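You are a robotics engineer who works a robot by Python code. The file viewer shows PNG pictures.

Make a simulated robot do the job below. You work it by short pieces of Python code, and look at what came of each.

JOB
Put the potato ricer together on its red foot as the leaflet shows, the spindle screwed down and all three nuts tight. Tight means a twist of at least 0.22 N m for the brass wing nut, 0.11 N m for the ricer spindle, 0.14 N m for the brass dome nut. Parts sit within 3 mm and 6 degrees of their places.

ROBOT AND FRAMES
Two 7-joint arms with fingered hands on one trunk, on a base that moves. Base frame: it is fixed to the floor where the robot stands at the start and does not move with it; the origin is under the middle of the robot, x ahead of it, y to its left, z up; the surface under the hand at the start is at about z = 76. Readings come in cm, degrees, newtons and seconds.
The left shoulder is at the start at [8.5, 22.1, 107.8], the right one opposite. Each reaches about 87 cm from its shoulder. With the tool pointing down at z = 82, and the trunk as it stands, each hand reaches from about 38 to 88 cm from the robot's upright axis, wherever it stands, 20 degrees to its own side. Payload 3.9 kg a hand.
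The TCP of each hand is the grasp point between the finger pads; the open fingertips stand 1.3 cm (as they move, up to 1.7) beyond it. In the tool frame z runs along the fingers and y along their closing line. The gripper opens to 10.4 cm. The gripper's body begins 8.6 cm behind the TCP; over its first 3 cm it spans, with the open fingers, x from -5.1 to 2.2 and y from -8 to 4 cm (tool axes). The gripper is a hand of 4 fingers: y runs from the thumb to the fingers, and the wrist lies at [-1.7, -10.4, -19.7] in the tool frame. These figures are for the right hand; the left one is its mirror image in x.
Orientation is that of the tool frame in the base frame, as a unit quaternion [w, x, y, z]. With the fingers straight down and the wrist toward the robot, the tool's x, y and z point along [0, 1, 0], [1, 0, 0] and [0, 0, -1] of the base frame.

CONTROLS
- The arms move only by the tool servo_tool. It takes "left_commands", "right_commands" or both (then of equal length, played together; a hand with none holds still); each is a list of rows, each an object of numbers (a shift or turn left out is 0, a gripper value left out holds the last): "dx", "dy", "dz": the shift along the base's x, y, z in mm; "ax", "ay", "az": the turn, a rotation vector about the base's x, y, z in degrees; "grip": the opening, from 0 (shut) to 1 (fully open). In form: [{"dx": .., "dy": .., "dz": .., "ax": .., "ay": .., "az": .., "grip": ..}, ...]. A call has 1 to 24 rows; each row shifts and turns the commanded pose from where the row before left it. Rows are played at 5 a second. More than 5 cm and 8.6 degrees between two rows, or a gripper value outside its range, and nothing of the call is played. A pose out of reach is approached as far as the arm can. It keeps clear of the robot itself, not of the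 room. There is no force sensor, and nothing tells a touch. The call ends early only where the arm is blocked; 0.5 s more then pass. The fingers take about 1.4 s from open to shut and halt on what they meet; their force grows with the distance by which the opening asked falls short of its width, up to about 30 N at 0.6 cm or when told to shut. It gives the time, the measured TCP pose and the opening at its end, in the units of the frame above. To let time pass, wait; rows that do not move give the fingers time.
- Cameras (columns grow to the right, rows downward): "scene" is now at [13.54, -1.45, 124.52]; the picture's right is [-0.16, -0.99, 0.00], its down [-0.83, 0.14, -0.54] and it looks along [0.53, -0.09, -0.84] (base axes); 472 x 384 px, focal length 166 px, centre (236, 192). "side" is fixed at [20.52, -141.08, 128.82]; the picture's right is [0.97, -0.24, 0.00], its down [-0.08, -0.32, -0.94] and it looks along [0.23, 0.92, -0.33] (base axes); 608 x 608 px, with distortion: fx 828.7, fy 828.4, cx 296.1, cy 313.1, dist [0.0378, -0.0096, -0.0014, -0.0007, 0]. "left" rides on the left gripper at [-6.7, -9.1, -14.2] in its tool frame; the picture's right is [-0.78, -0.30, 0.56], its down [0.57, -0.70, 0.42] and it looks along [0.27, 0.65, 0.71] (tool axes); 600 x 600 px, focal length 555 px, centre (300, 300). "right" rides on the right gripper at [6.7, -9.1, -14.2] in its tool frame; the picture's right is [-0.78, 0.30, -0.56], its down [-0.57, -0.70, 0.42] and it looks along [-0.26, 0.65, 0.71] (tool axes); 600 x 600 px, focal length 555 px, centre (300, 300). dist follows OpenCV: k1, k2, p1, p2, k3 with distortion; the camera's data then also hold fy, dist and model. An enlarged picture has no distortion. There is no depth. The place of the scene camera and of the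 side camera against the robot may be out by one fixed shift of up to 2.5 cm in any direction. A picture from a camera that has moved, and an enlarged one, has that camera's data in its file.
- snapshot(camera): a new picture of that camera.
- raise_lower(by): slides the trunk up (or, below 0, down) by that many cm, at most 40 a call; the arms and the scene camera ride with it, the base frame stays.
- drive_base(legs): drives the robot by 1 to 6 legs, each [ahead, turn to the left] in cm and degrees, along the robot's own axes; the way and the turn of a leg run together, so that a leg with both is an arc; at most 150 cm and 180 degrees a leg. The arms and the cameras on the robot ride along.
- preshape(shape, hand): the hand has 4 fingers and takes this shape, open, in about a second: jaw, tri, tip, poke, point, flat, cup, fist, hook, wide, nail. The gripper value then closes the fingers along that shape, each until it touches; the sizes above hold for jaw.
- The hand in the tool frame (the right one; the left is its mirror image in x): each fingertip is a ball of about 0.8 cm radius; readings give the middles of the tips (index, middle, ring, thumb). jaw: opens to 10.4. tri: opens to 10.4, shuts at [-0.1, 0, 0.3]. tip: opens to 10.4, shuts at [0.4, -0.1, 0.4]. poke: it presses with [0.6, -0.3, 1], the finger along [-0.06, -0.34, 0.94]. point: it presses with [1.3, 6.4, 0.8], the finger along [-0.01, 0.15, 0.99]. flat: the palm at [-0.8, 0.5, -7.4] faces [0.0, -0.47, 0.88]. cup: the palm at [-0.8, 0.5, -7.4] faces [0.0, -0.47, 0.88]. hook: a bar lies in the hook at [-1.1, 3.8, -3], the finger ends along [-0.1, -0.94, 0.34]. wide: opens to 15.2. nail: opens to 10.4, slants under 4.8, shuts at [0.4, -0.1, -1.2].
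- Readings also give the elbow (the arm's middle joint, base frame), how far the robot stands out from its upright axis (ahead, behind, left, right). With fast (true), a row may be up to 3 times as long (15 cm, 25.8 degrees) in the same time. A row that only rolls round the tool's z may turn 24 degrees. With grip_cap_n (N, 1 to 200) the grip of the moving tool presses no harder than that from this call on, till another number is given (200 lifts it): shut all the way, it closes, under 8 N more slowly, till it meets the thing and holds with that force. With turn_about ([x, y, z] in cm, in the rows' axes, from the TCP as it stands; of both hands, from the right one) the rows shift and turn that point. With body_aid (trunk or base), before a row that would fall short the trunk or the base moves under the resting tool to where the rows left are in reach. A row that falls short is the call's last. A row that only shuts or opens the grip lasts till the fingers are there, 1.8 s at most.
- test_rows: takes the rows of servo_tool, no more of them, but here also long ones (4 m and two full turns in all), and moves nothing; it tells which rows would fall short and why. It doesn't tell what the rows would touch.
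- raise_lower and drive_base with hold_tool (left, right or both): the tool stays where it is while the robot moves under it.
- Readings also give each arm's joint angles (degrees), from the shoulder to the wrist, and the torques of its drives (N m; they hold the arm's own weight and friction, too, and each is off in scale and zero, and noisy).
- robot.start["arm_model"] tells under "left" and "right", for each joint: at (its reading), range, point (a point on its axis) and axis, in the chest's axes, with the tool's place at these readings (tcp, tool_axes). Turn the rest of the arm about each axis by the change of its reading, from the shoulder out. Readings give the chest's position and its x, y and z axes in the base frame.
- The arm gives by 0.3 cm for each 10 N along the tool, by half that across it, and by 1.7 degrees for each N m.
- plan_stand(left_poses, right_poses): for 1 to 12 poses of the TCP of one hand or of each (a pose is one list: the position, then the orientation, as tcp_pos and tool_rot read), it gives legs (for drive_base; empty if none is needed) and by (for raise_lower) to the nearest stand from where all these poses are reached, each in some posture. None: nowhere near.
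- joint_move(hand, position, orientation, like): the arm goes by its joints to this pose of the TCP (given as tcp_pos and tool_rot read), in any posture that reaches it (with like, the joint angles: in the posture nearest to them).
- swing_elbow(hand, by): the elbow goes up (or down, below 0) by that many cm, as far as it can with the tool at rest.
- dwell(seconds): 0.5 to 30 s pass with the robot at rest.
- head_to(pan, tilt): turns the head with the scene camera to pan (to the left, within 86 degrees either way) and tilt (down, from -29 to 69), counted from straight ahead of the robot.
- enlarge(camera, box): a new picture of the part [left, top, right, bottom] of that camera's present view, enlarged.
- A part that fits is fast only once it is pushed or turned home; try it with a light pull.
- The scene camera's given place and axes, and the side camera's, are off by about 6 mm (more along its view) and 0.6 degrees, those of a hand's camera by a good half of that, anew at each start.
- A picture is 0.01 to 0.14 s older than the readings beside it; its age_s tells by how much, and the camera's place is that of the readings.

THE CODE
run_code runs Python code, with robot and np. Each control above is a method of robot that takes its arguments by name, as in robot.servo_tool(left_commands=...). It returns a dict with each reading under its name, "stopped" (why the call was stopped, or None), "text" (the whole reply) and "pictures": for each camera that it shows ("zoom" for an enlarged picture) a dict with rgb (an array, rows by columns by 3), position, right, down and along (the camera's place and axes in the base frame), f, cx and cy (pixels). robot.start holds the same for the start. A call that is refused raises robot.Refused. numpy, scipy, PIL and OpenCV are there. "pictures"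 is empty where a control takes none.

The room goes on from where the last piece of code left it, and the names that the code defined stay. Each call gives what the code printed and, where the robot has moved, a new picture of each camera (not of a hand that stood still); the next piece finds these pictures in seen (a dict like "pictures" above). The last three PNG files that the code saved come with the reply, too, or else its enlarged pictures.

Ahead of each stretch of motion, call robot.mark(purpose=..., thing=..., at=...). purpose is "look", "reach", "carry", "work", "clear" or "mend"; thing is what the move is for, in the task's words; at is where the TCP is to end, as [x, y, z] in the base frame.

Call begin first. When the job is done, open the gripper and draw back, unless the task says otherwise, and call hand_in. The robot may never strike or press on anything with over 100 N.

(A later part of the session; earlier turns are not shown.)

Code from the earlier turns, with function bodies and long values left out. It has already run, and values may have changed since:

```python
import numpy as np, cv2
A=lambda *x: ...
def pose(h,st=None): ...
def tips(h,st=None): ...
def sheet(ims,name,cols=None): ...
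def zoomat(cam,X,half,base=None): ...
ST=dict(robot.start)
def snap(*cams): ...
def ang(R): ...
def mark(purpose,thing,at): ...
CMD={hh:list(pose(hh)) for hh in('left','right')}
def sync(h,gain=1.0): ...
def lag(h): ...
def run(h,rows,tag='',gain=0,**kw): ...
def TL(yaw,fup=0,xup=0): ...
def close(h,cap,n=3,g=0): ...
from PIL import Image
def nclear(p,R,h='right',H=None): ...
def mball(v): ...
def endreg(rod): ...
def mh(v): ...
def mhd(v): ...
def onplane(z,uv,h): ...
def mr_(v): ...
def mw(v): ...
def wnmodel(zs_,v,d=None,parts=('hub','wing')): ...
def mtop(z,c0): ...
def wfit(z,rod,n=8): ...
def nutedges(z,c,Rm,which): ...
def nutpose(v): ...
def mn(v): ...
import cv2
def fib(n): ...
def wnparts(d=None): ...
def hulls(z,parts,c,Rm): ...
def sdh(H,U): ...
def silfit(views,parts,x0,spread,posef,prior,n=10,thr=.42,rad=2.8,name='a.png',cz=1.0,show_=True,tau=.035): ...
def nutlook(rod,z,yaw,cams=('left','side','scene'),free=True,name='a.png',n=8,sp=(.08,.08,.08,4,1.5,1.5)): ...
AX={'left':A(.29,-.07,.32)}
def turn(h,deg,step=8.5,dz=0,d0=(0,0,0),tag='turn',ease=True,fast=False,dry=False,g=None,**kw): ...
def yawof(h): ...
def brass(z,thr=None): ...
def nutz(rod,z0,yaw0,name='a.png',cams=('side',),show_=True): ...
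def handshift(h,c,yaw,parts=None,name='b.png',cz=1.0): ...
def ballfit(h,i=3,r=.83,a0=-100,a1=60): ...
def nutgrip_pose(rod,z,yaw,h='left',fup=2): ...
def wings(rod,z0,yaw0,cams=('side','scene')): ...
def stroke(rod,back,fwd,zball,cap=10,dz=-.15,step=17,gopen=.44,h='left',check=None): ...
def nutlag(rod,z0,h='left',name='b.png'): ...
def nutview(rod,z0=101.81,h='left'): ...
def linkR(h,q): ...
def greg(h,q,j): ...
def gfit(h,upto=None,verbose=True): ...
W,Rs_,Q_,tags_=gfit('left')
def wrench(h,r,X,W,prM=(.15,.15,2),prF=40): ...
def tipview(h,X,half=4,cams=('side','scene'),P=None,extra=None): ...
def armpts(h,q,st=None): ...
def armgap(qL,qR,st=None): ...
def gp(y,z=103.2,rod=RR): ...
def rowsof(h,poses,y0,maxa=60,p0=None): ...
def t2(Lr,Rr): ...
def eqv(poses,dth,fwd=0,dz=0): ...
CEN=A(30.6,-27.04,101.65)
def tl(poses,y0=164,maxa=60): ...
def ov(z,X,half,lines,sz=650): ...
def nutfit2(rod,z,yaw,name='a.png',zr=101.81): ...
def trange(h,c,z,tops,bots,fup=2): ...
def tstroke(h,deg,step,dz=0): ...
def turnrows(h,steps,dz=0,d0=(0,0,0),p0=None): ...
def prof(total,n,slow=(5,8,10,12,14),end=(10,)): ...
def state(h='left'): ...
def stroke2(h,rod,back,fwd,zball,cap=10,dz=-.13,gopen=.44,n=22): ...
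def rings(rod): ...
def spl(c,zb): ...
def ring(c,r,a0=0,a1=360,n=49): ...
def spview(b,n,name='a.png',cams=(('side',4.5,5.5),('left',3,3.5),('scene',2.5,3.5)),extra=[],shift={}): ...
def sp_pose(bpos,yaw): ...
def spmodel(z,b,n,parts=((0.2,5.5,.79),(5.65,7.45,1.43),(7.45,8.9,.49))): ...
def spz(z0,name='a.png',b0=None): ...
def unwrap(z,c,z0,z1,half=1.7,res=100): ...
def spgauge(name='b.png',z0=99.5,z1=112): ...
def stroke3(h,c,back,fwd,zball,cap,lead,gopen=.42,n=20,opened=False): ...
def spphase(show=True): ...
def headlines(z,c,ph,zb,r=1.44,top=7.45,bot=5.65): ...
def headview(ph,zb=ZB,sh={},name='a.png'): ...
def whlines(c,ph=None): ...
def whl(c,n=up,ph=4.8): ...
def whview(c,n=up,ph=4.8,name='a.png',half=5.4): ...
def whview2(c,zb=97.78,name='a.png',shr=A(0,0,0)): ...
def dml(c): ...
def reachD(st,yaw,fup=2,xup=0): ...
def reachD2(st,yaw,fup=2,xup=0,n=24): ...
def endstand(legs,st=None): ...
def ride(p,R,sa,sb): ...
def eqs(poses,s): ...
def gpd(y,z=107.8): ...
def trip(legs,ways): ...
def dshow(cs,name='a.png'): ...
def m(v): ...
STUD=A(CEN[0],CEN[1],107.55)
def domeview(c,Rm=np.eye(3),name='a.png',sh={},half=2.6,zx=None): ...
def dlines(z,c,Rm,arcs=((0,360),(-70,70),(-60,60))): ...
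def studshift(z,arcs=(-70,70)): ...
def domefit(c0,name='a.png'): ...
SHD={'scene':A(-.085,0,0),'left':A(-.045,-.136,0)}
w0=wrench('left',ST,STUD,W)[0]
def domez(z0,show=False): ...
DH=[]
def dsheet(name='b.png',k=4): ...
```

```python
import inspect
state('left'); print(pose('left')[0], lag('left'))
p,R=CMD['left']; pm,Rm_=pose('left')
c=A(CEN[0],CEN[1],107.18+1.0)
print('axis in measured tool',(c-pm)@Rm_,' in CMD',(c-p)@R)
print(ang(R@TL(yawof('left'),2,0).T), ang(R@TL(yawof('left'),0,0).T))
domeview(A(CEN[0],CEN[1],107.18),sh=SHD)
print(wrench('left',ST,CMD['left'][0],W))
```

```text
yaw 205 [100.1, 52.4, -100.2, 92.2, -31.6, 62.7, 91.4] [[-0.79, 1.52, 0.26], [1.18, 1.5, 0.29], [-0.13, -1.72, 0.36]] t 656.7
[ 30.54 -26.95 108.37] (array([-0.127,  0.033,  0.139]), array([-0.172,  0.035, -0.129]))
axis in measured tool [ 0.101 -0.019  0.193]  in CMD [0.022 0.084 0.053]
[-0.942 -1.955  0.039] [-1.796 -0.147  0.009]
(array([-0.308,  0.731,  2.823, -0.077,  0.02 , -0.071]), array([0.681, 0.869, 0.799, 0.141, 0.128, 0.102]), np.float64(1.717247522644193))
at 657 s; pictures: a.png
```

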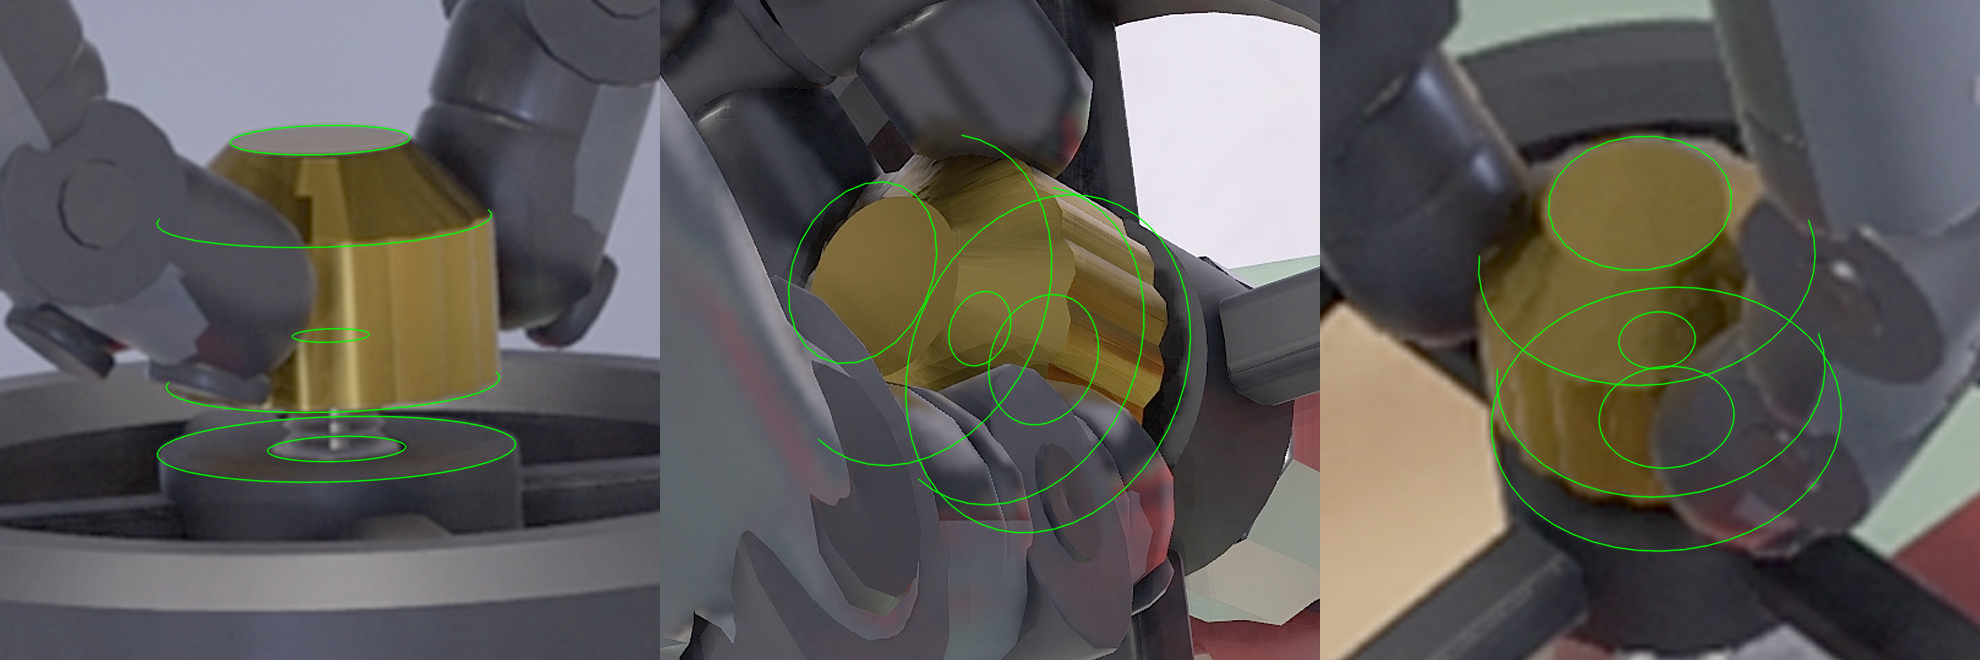

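```python
AX['left']=A(0.16,0.0,0.35)
p,R=CMD['left']; print('cmd axis',p+R@AX['left'],'meas axis',pose('left')[0]+pose('left')[1]@AX['left'])
for tot in (270,280,290,300):
    rows=turnrows('left',prof(-tot,20,(4,6,8,10,12),(10,)),dz=-.127*tot/360)
    t=robot.test_rows(left_commands=rows)['text'].split('\n'); print(tot,t[0][:250])
print(robot.start['arm_model']['left'].keys() if isinstance(robot.start['arm_model']['left'],dict) else '')
print(ST['left_joint angles'])
print(ST['text'][:1500])
```

```text
cmd axis [ 30.736 -27.138 107.886] meas axis [ 30.609 -27.107 108.025]
270 every row is in reach
280 every row is in reach
290 every row is in reach
300 left hand would fall short: row 20 (row 20: joint 7 at its end (1 is at the shoulder); short by 0.0 cm and 4.0 degrees; another posture of the arm reaches the last pose; with body_aid the robot looks for a place from which the rows are in reach)
dict_keys(['at', 'range', 'point', 'axis', 'slides', 'tcp', 'tool_axes'])
[100.1, 52.4, -100.2, 92.2, -31.6, 62.7, 91.4]
time: 0.0
left_tcp_pos: [54.07, 18.29, 103.04]
left_tool_rot: [0.0, 0.708, 0.706, 0.0]
left_width: 10.36
left_shape: jaw
left_fingertips: [[-1.15, 5.81, 0.29], [1.09, 5.96, 0.42], [3.5, 5.94, 0.07], [0.02, -6.0, 0.12]]
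left_joint angles: [46.7, 43.7, -14.7, 126.1, 46.5, -115.1, 49.0]
left_joint torques: [13.51, 4.65, 4.7, 1.67, -0.95, 0.54, 0.14]
left_elbow: [29.54, 38.36, 96.21]
right_tcp_pos: [50.97, -22.95, 105.49]
right_tool_rot: [-0.001, 0.708, 0.706, 0.001]
right_width: 10.35
right_shape: jaw
right_fingertips: [[1.28, 5.85, 0.24], [-1.13, 6.02, 0.33], [-3.52, 5.86, -0.01], [-0.06, -5.98, 0.13]]
right_joint angles: [85.9, 99.7, -60.8, 134.9, 86.1, -73.9, 60.6]
right_joint torques: [10.08, 3.04, 8.2, -4.06, -1.3, 0.38, 0.05]
right_elbow: [15.39, -48.79, 118.39]
trunk travel left (down, up): [-52.5, 41.5]
robot x, y, heading: [0.13, 0.15, 0.2]
stands out: [61.8, 23.5, 46.2, 55.8]
chest position: [-0.16, -0.11, 107.2]
chest axes: [[1.0, 0.0, -0.0002], [0.0, 1.0, 0.0], [0.0002, 0.0, 1.0]]
head pan, tilt: [-9.4, 57.2]
at 657 s; pictures: scene, side
```

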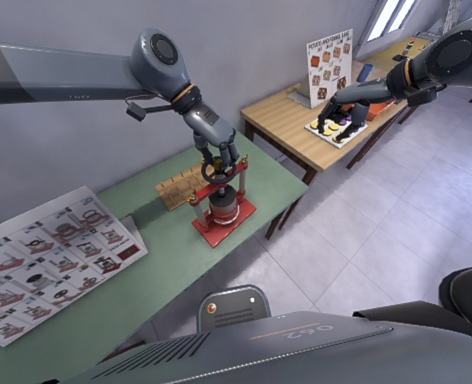

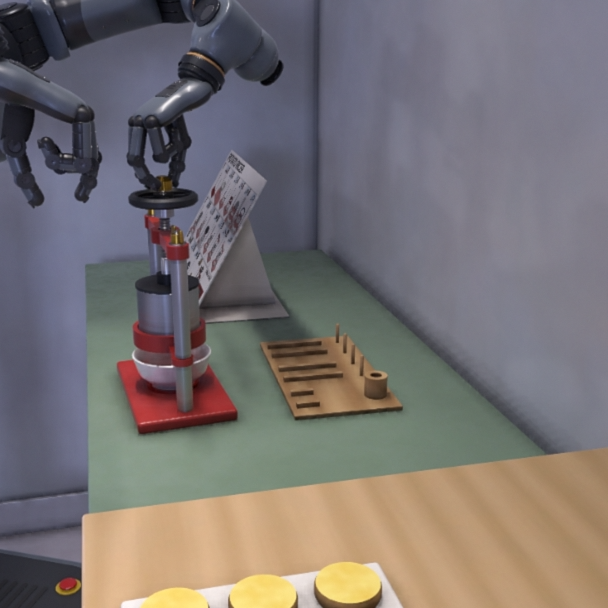

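```python
AX['left']=A(0.14,-0.01,0.35)
domez(107.18)
rows=turnrows('left',prof(-280,20,(4,6,8,10,12),(10,)),dz=-.127*280/360)
mark('work','brass dome nut',A(CEN[0],CEN[1],108.25))
run('left',rows,'turn',fast=True); state('left'); print(wrench('left',ST,CMD['left'][0],W)[0].round(2))
print(pose('left')[0]+pose('left')[1]@AX['left'])
domez(107.1); dsheet(k=2)
domeview(A(CEN[0],CEN[1],107.10),sh=SHD)
```

```text
[turn] lag [-0.11  0.12  0.05] [ 0.28 -0.73 -0.11] w 1.72
yaw 285 [112.9, 61.7, -100.8, 116.7, -92.3, 39.8, -142.3] [[-0.89, 1.47, 0.43], [1.05, 1.58, 0.39], [-0.01, -1.73, 0.35]] t 661.2
[-3.21 -0.67  3.78  0.06 -0.11  0.15]
[ 30.628 -26.993 107.836]
at 661 s; pictures: scene, left, side, b.png, a.png
```

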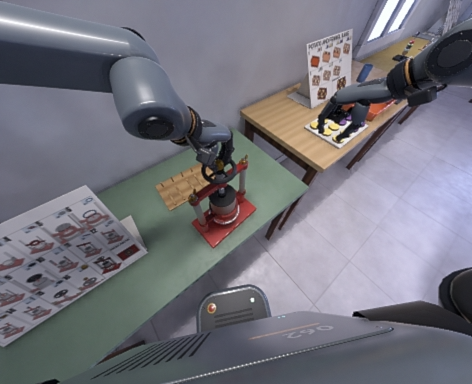

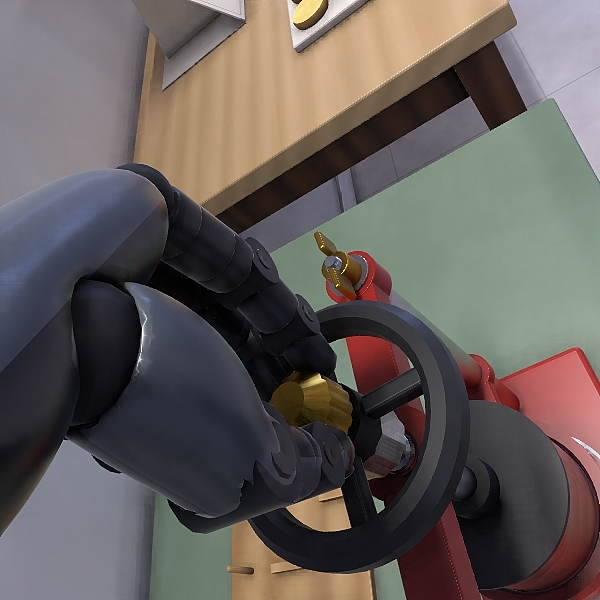

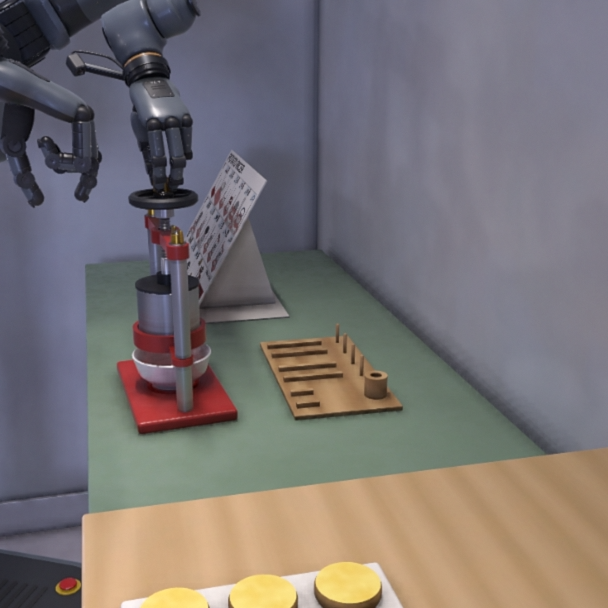

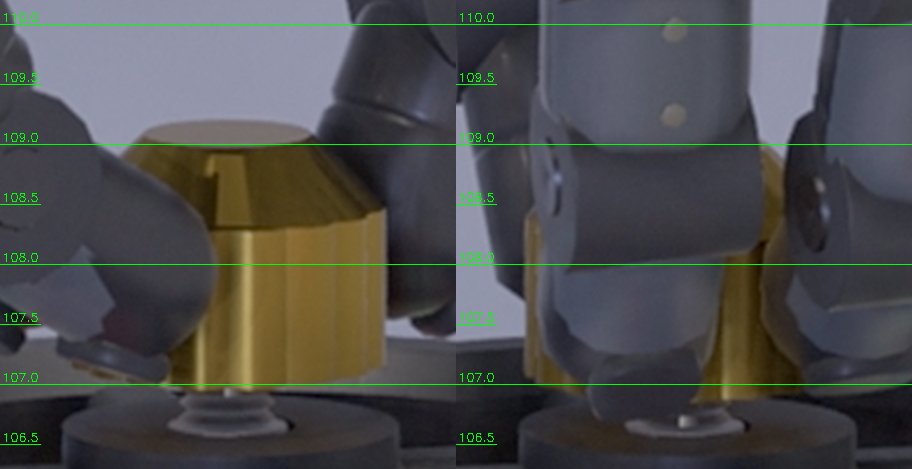

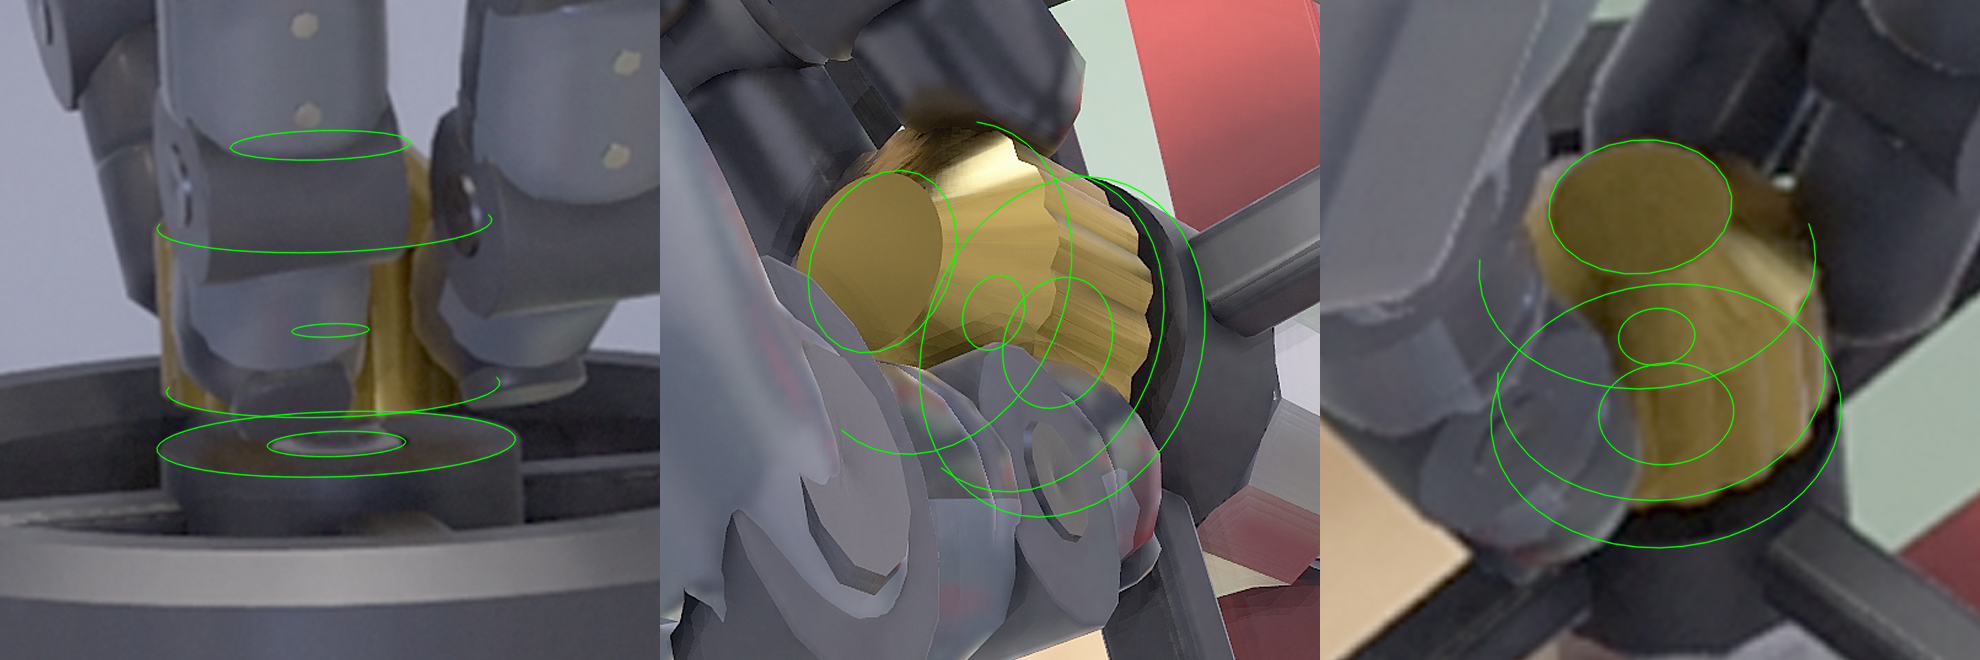

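```python
AX['left']=A(0.08,-0.03,0.35)
cD=A(30.70,-27.11)
p,R=CMD['left']; c0=p+R@AX['left']; print(c0)
rows=turnrows('left',prof(350,16,(12,),(12,)),dz=107.9-c0[2],d0=(cD[0]-c0[0],cD[1]-c0[1],0))
print(robot.test_rows(left_commands=rows)['text'].split('\n')[0][:250])
rows=turnrows('left',prof(365,17,(12,),(12,)),dz=107.9-c0[2],d0=(cD[0]-c0[0],cD[1]-c0[1],0))
print(robot.test_rows(left_commands=rows)['text'].split('\n')[0][:250])
mark('work','brass dome nut',A(CEN[0],CEN[1],108.15))
stroke3('left',cD,350,350,107.9,12,.127,gopen=.38)
print(pose('left')[0]+pose('left')[1]@AX['left'])
domez(107.0); dsheet(k=3)
domeview(A(CEN[0],CEN[1],106.98),sh=SHD)
```

```text
[ 30.674 -27.113 107.785]
every row is in reach
every row is in reach
  [open] lag [-0.08  0.13  0.06] [-0.02 -0.2  -0.23] w 4.0
  [back] lag [-0.16  0.02  0.08] [-0.02  0.11 -0.13] w 4.02
  [close] lag [-0.17  0.    0.07] [-0.02  0.11 -0.13] w 1.72
yaw 275 [142.9, 49.9, -143.9, 122.0, -16.3, 5.6, 146.2] [[-0.77, 1.55, 0.36], [1.12, 1.53, 0.42], [-0.0, -1.96, 0.34]] t 669.3
  [turn] lag [ 0.01  0.1  -0.04] [ 0.03 -0.54 -0.46] w 1.81
yaw 285 [113.5, 61.6, -101.8, 116.8, -92.3, 38.9, -142.4] [[-0.81, 1.59, 0.44], [1.02, 1.38, 0.35], [0.01, -1.82, 0.18]] t 673.8
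   wrench [-0.7  -2.22  0.56 -0.02 -0.1   0.08]
[ 30.714 -27.011 107.733]
at 674 s; pictures: scene, side, b.png, a.png
```

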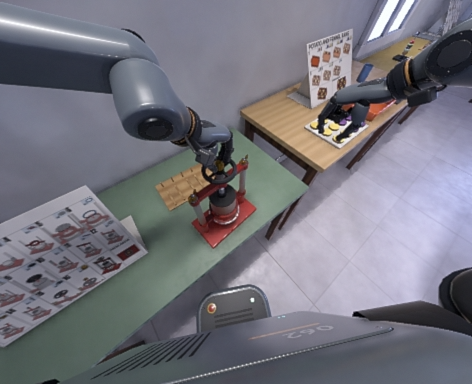

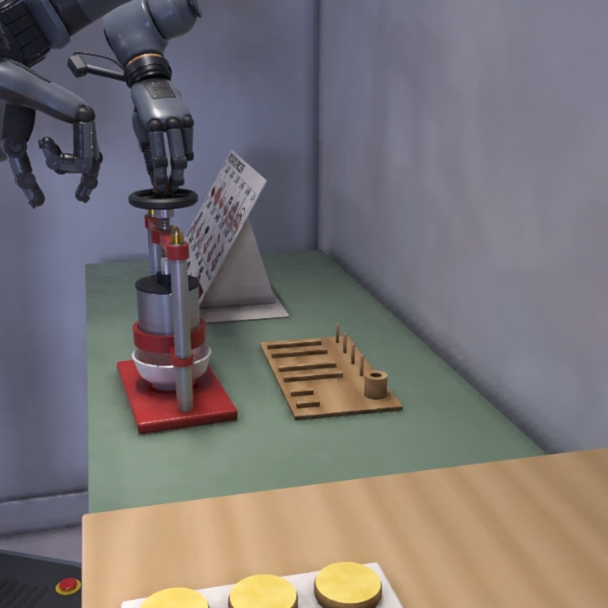

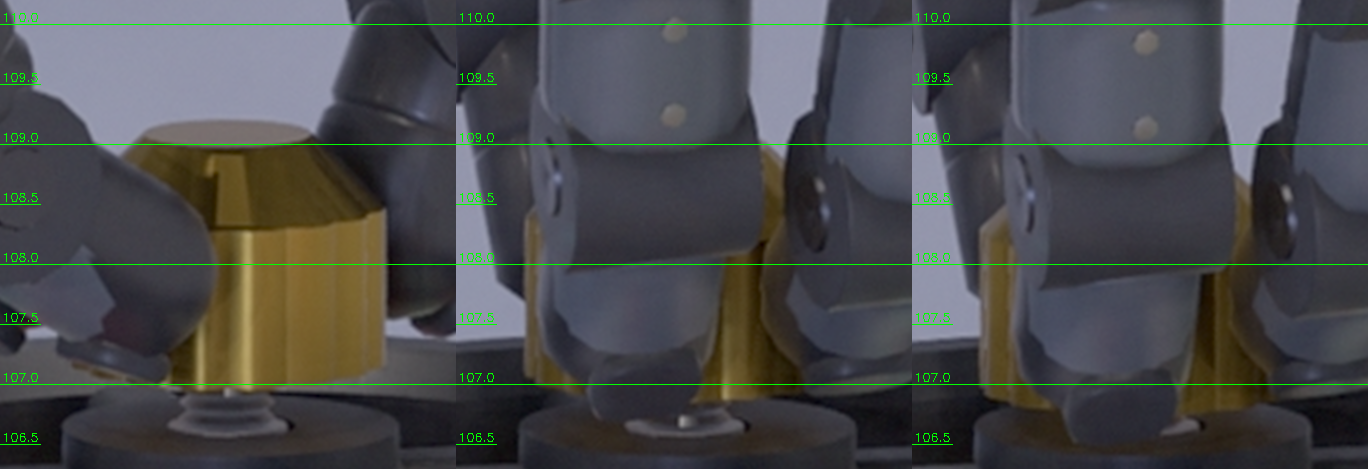

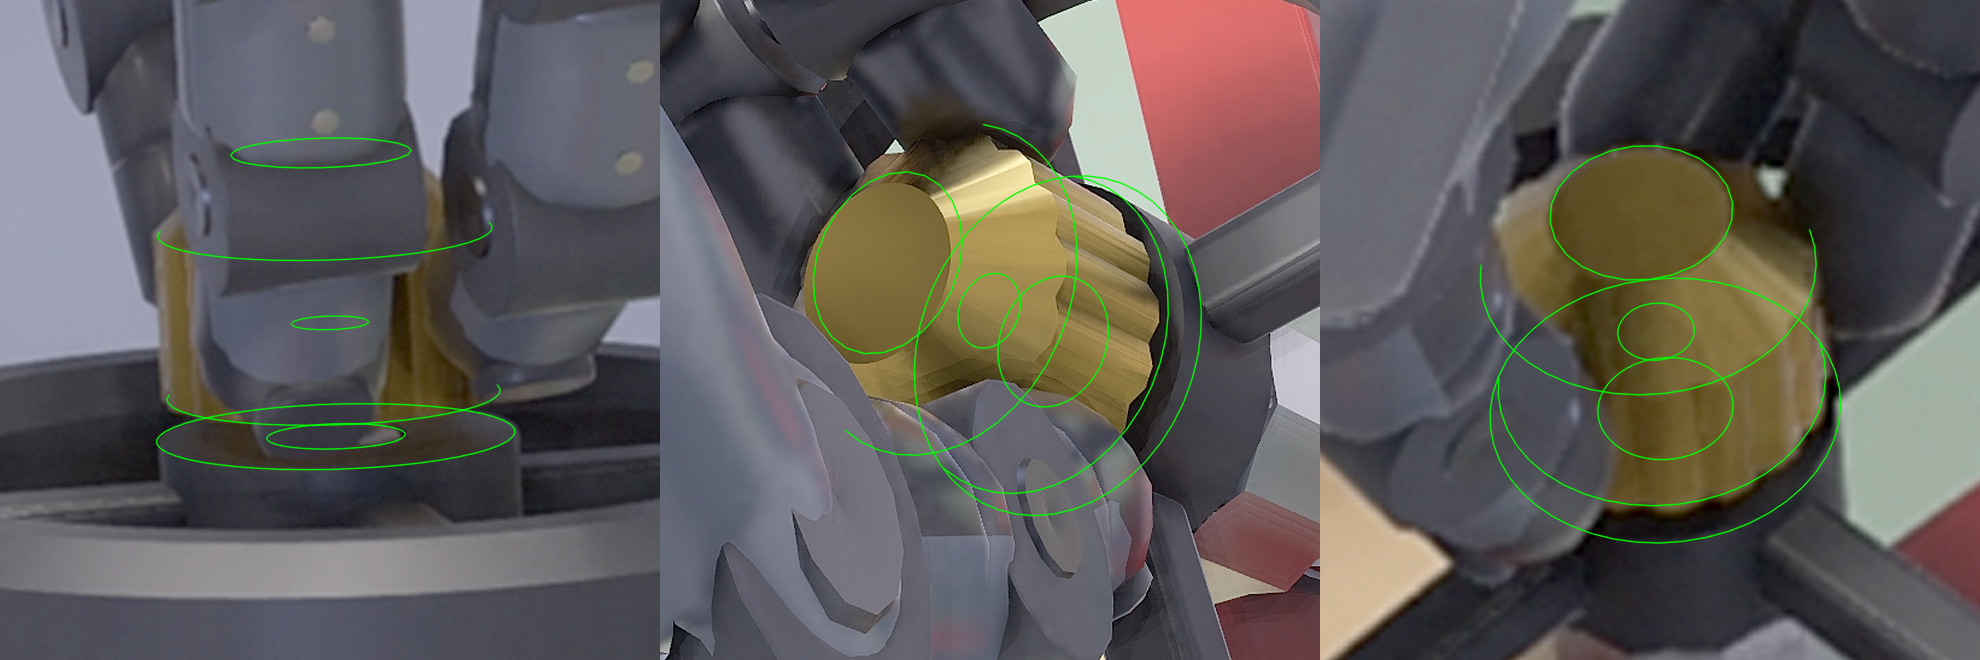

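```python
cD=A(30.68,-27.10)
mark('work','brass dome nut',A(CEN[0],CEN[1],108.08))
stroke3('left',cD,360,360,107.86,12,.1,gopen=.38); domez(106.9)
w_=wrench('left',ST,CMD['left'][0],W)[0]; T_=((tips('left')-pose('left')[0])@pose('left')[1])
if abs(w_[5])<.2 and T_[3,0]>-.3:
    stroke3('left',cD,360,360,107.83,12,.1,gopen=.38); domez(106.8)
print(pose('left')[0]+pose('left')[1]@AX['left'])
dsheet(k=4)
domeview(A(CEN[0],CEN[1],106.82),sh=SHD)
```

```text
[open] lag [-0.06  0.13 -0.02] [0.05 0.05 0.11] w 3.98
  [back] lag [-0.18 -0.01  0.  ] [0.25 0.3  0.  ] w 3.98
  [close] lag [-0.17 -0.01 -0.01] [0.25 0.3  0.  ] w 1.72
yaw 285 [149.2, 43.4, -147.8, 122.7, -20.3, 2.1, 164.4] [[-0.78, 1.59, 0.44], [1.12, 1.44, 0.42], [-0.02, -1.97, 0.32]] t 682.2
  [turn] lag [-0.05  0.15 -0.11] [ 0.04  0.16 -0.  ] w 1.63
yaw 285 [112.9, 61.6, -101.7, 116.4, -91.9, 38.6, -142.5] [[-0.78, 1.59, 0.44], [1.05, 1.34, 0.39], [-0.04, -1.83, 0.32]] t 686.9
   wrench [-1.74  2.22  1.27  0.01 -0.07  0.11]
  [open] lag [-0.03  0.14 -0.13] [ 0.01  0.39 -0.  ] w 3.85
  [back] lag [-0.06  0.01 -0.26] [0.22 0.53 0.23] w 3.86
  [close] lag [-0.08 -0.01 -0.29] [ 0.14  0.29 -0.12] w 1.67
yaw 285 [148.7, 43.3, -147.7, 122.6, -19.6, 1.8, 163.7] [[-0.77, 1.42, 0.42], [1.11, 1.41, 0.32], [0.03, -1.84, 0.31]] t 694.1
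  [turn] lag [-0.16 -0.05 -0.3 ] [ 0.12  0.4  -0.  ] w 1.64
yaw 285 [113.4, 61.2, -102.4, 116.3, -91.6, 38.1, -142.4] [[-0.86, 1.45, 0.4], [1.11, 1.41, 0.32], [0.1, -1.92, 0.25]] t 698.7
   wrench [-1.45  0.8   0.72 -0.   -0.05  0.05]
[ 30.518 -27.15  107.432]
at 699 s; pictures: scene, left, side, b.png, a.png
```

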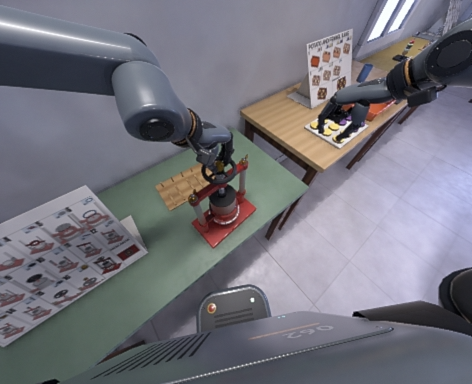

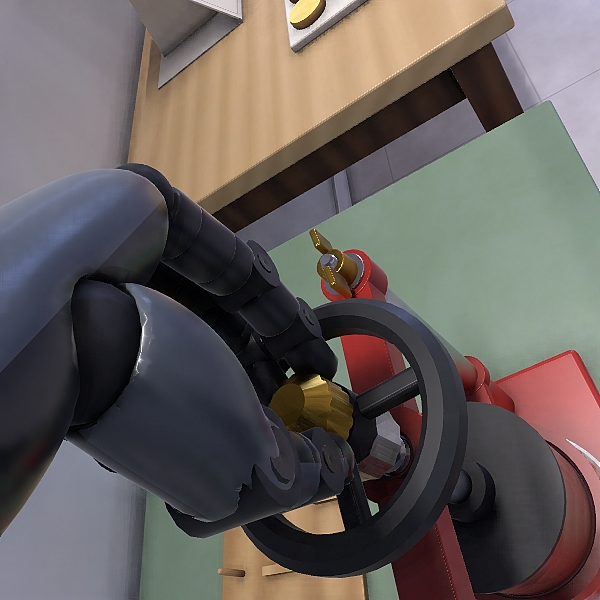

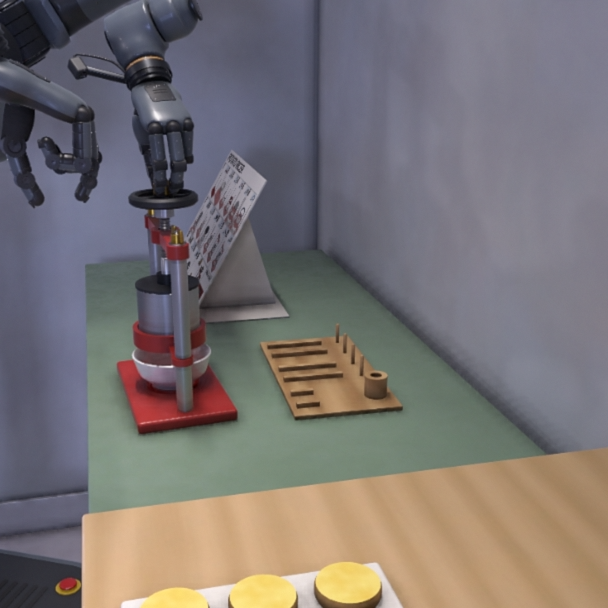

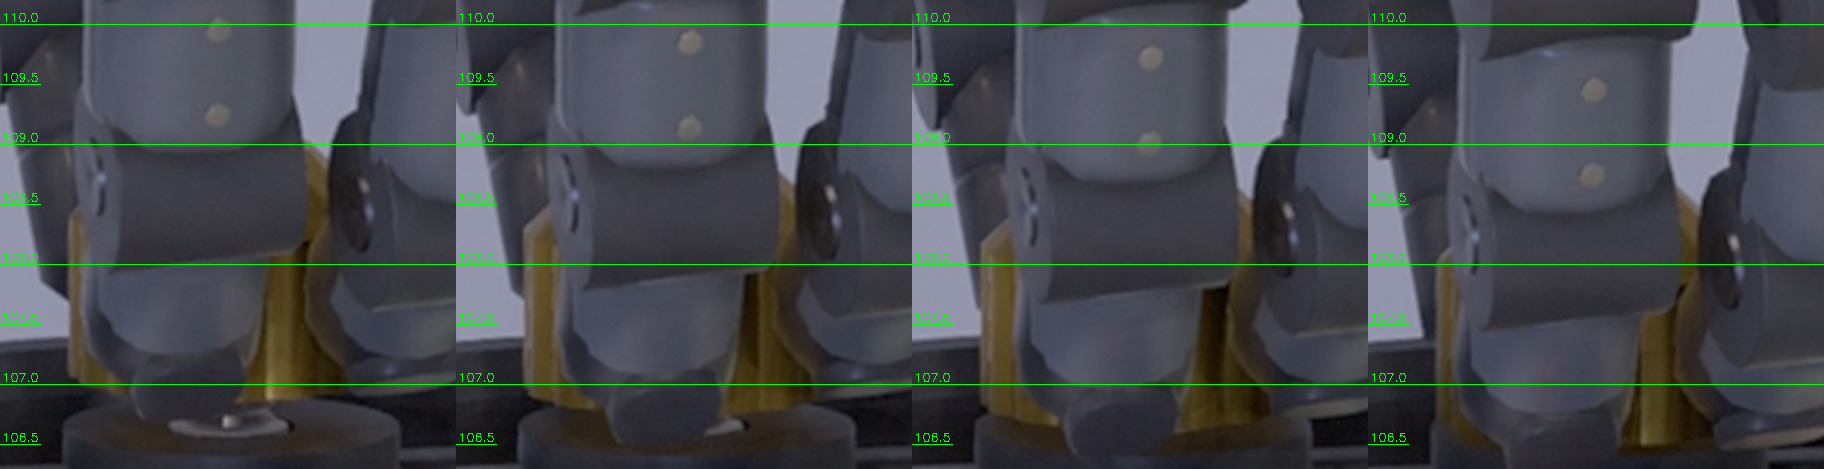

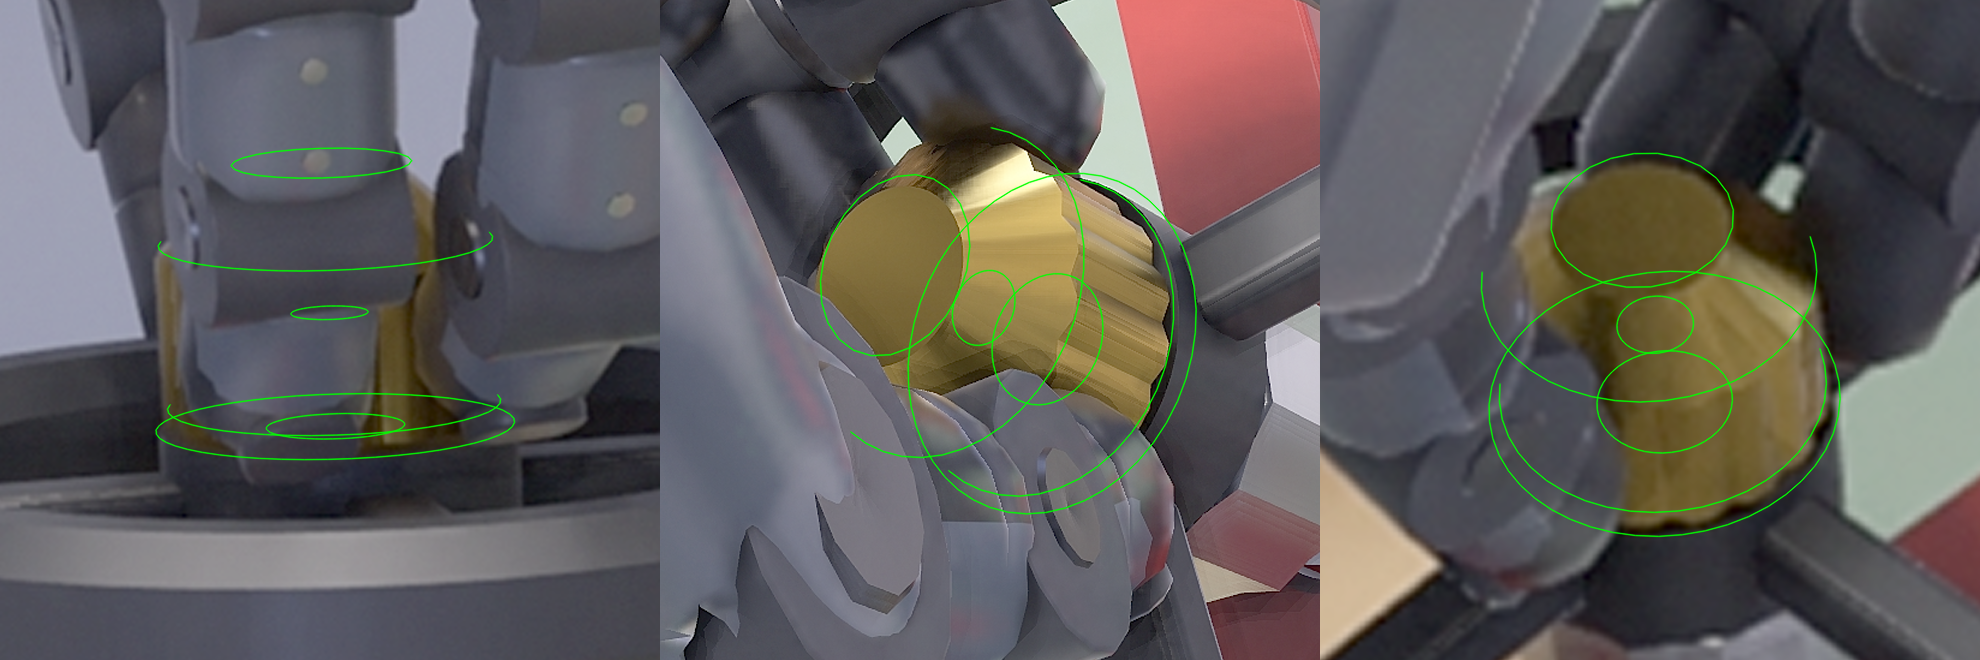

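```python
print(lag('left')); sync('left')
cD=A(30.62,-27.05)
mark('work','brass dome nut',A(CEN[0],CEN[1],107.97))
run('left',[dict(grip=.38)],'open')
p,R=CMD['left']; c0=p+R@AX['left']; print(c0)
rows=turnrows('left',prof(355,17,(12,),(12,)),dz=107.65-c0[2],d0=(cD[0]-c0[0],cD[1]-c0[1],0))
t=robot.test_rows(left_commands=rows)['text'].split('\n')[0]; print(t)
if 'every row' in t:
    run('left',rows,'back',fast=True); state('left')
print(pose('left')[0]+pose('left')[1]@AX['left'])
snap('side'); z=zoomat('side',A(CEN[0],CEN[1],107.2),2.2); im,xs,zs=unwrap(z,CEN,105.9,109,1.9,240)
I=np.clip(255*(np.clip(im,0,255)/255)**.6,0,255).astype('uint8').copy()
for zz in np.arange(106,109,.1):
    v=int(round((zs[0]-zz)*240)); cv2.line(I,(0,v),(30 if round(zz*10)%5 else 60,v),(0,255,0),1)
    if round(zz*10)%5==0: cv2.putText(I,'%.1f'%zz,(32,v-3),0,.5,(0,255,0),1)
Image.fromarray(I).save('b.png')
domeview(A(CEN[0],CEN[1],106.74),sh=SHD)
```

```text
(array([-0.16 , -0.051, -0.298]), array([ 0.123,  0.401, -0.002]))
  [open] lag [ 0.   -0.01 -0.01] [-0.13  0.1  -0.  ] w 3.85
[ 30.518 -27.15  107.432]
every row is in reach
  [back] lag [ 0.15 -0.05 -0.03] [ 0.08 -0.23  0.15] w 3.85
yaw 280 [145.7, 46.4, -146.2, 122.5, -15.5, 3.1, 152.4] [[-0.94, 2.67, 0.35], [1.13, 2.76, 0.34], [-0.02, -2.87, 0.3]] t 704.9
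[ 30.773 -27.097 107.622]
at 705 s; pictures: scene, left, side, b.png, a.png
```

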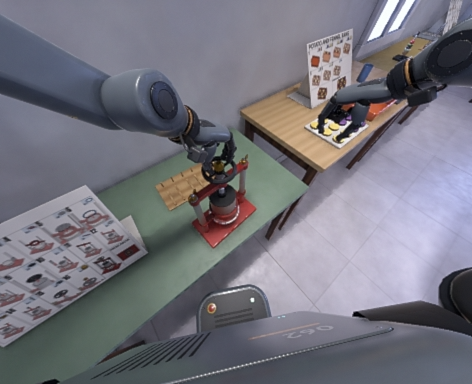

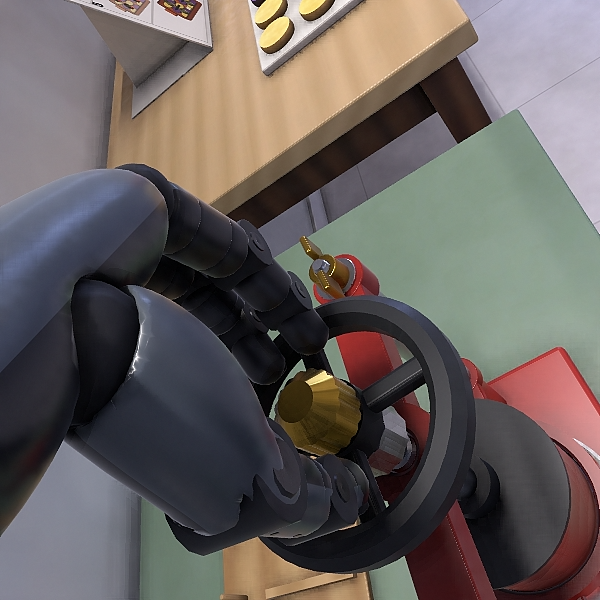

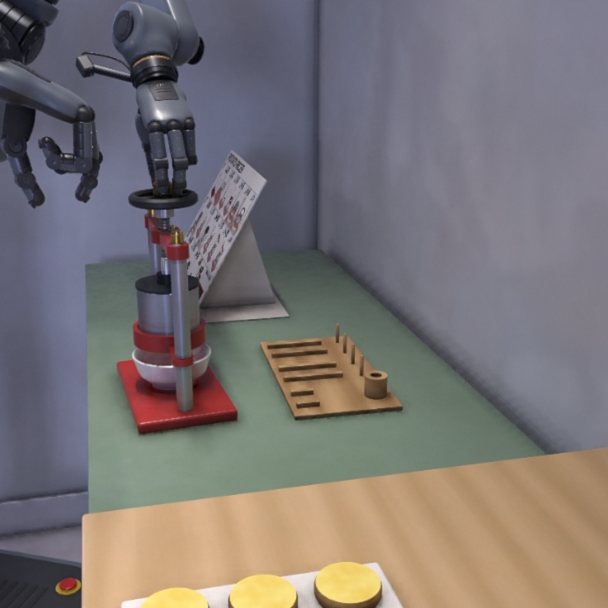

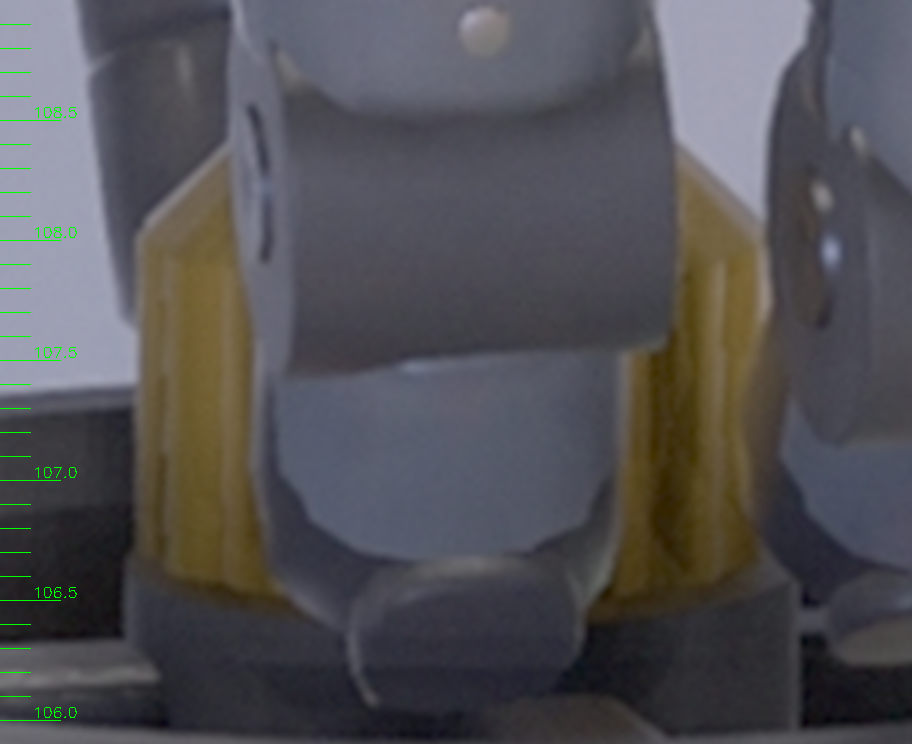

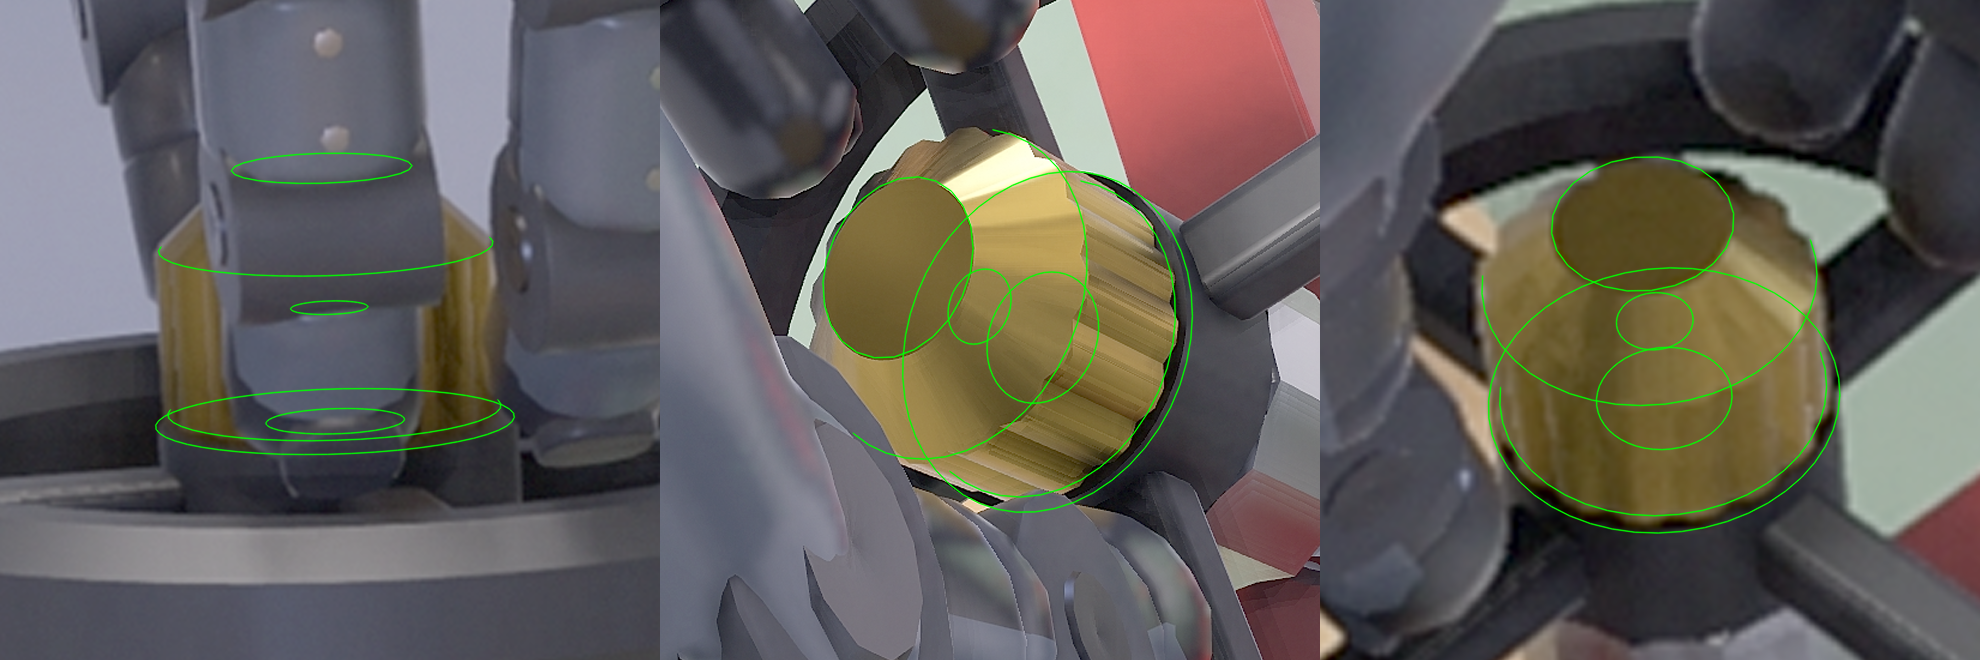

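```python
pm,Rm_=pose('left'); a_=(A(CEN[0],CEN[1],107.62)-pm)@Rm_; print(a_)
AX['left']=A(a_[0],a_[1],0.35)
mark('work','brass dome nut',A(CEN[0],CEN[1],107.92))
close('left',20,n=1); state('left')
HV=[]
def hview():
    snap('left'); pm,Rm_=pose('left'); z=zoomat('left',A(CEN[0],CEN[1],107.6),2.4); HV.append(ov(z,A(CEN[0],CEN[1],107.6),2.2,[],480))
hview()
rows=turnrows('left',prof(-170,11,(8,14),(10,)),dz=-.127*170/360)
run('left',rows,'turn',fast=True); state('left'); print(wrench('left',ST,CMD['left'][0],W)[0].round(2)); hview()
sheet(HV[-4:],'a.png')
snap('side'); z=zoomat('side',A(CEN[0],CEN[1],107.2),2.2); im,xs,zs=unwrap(z,CEN,105.9,109,1.9,240)
def strip(name='b.png'):
    snap('side'); z=zoomat('side',A(CEN[0],CEN[1],107.2),2.2); im,xs,zs=unwrap(z,CEN,105.9,109,1.9,240)
    I=np.clip(255*(np.clip(im,0,255)/255)**.6,0,255).astype('uint8').copy()
    for zz in np.arange(106,109,.1):
        v=int(round((zs[0]-zz)*240)); cv2.line(I,(0,v),(30 if round(zz*10)%5 else 60,v),(0,255,0),1)
        if round(zz*10)%5==0: cv2.putText(I,'%.1f'%zz,(32,v-3),0,.5,(0,255,0),1)
    Image.fromarray(I).save(name)
strip()
```

```text
[-0.08  -0.117  0.347]
  [close] lag [ 0.12  0.   -0.09] [ 0.19 -0.22  0.27] w 1.58
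yaw 280 [145.8, 46.4, -146.3, 122.6, -15.4, 2.9, 152.4] [[-0.74, 1.63, 0.45], [1.12, 1.27, 0.22], [0.05, -1.86, 0.3]] t 707.2
  [turn] lag [-0.83 -0.45 -0.12] [-0.12  1.02 -0.12] w 0.9
yaw 110 [111.6, 22.7, -107.9, 66.9, -43.2, 106.7, 13.1] [[-0.86, 1.47, 0.37], [1.04, 0.05, 0.03], [0.5, -1.15, 0.11]] t 709.8
[-12.84  -4.72  -2.48  -0.08   0.18   0.15]
at 710 s; pictures: scene, left, side, a.png, b.png
```

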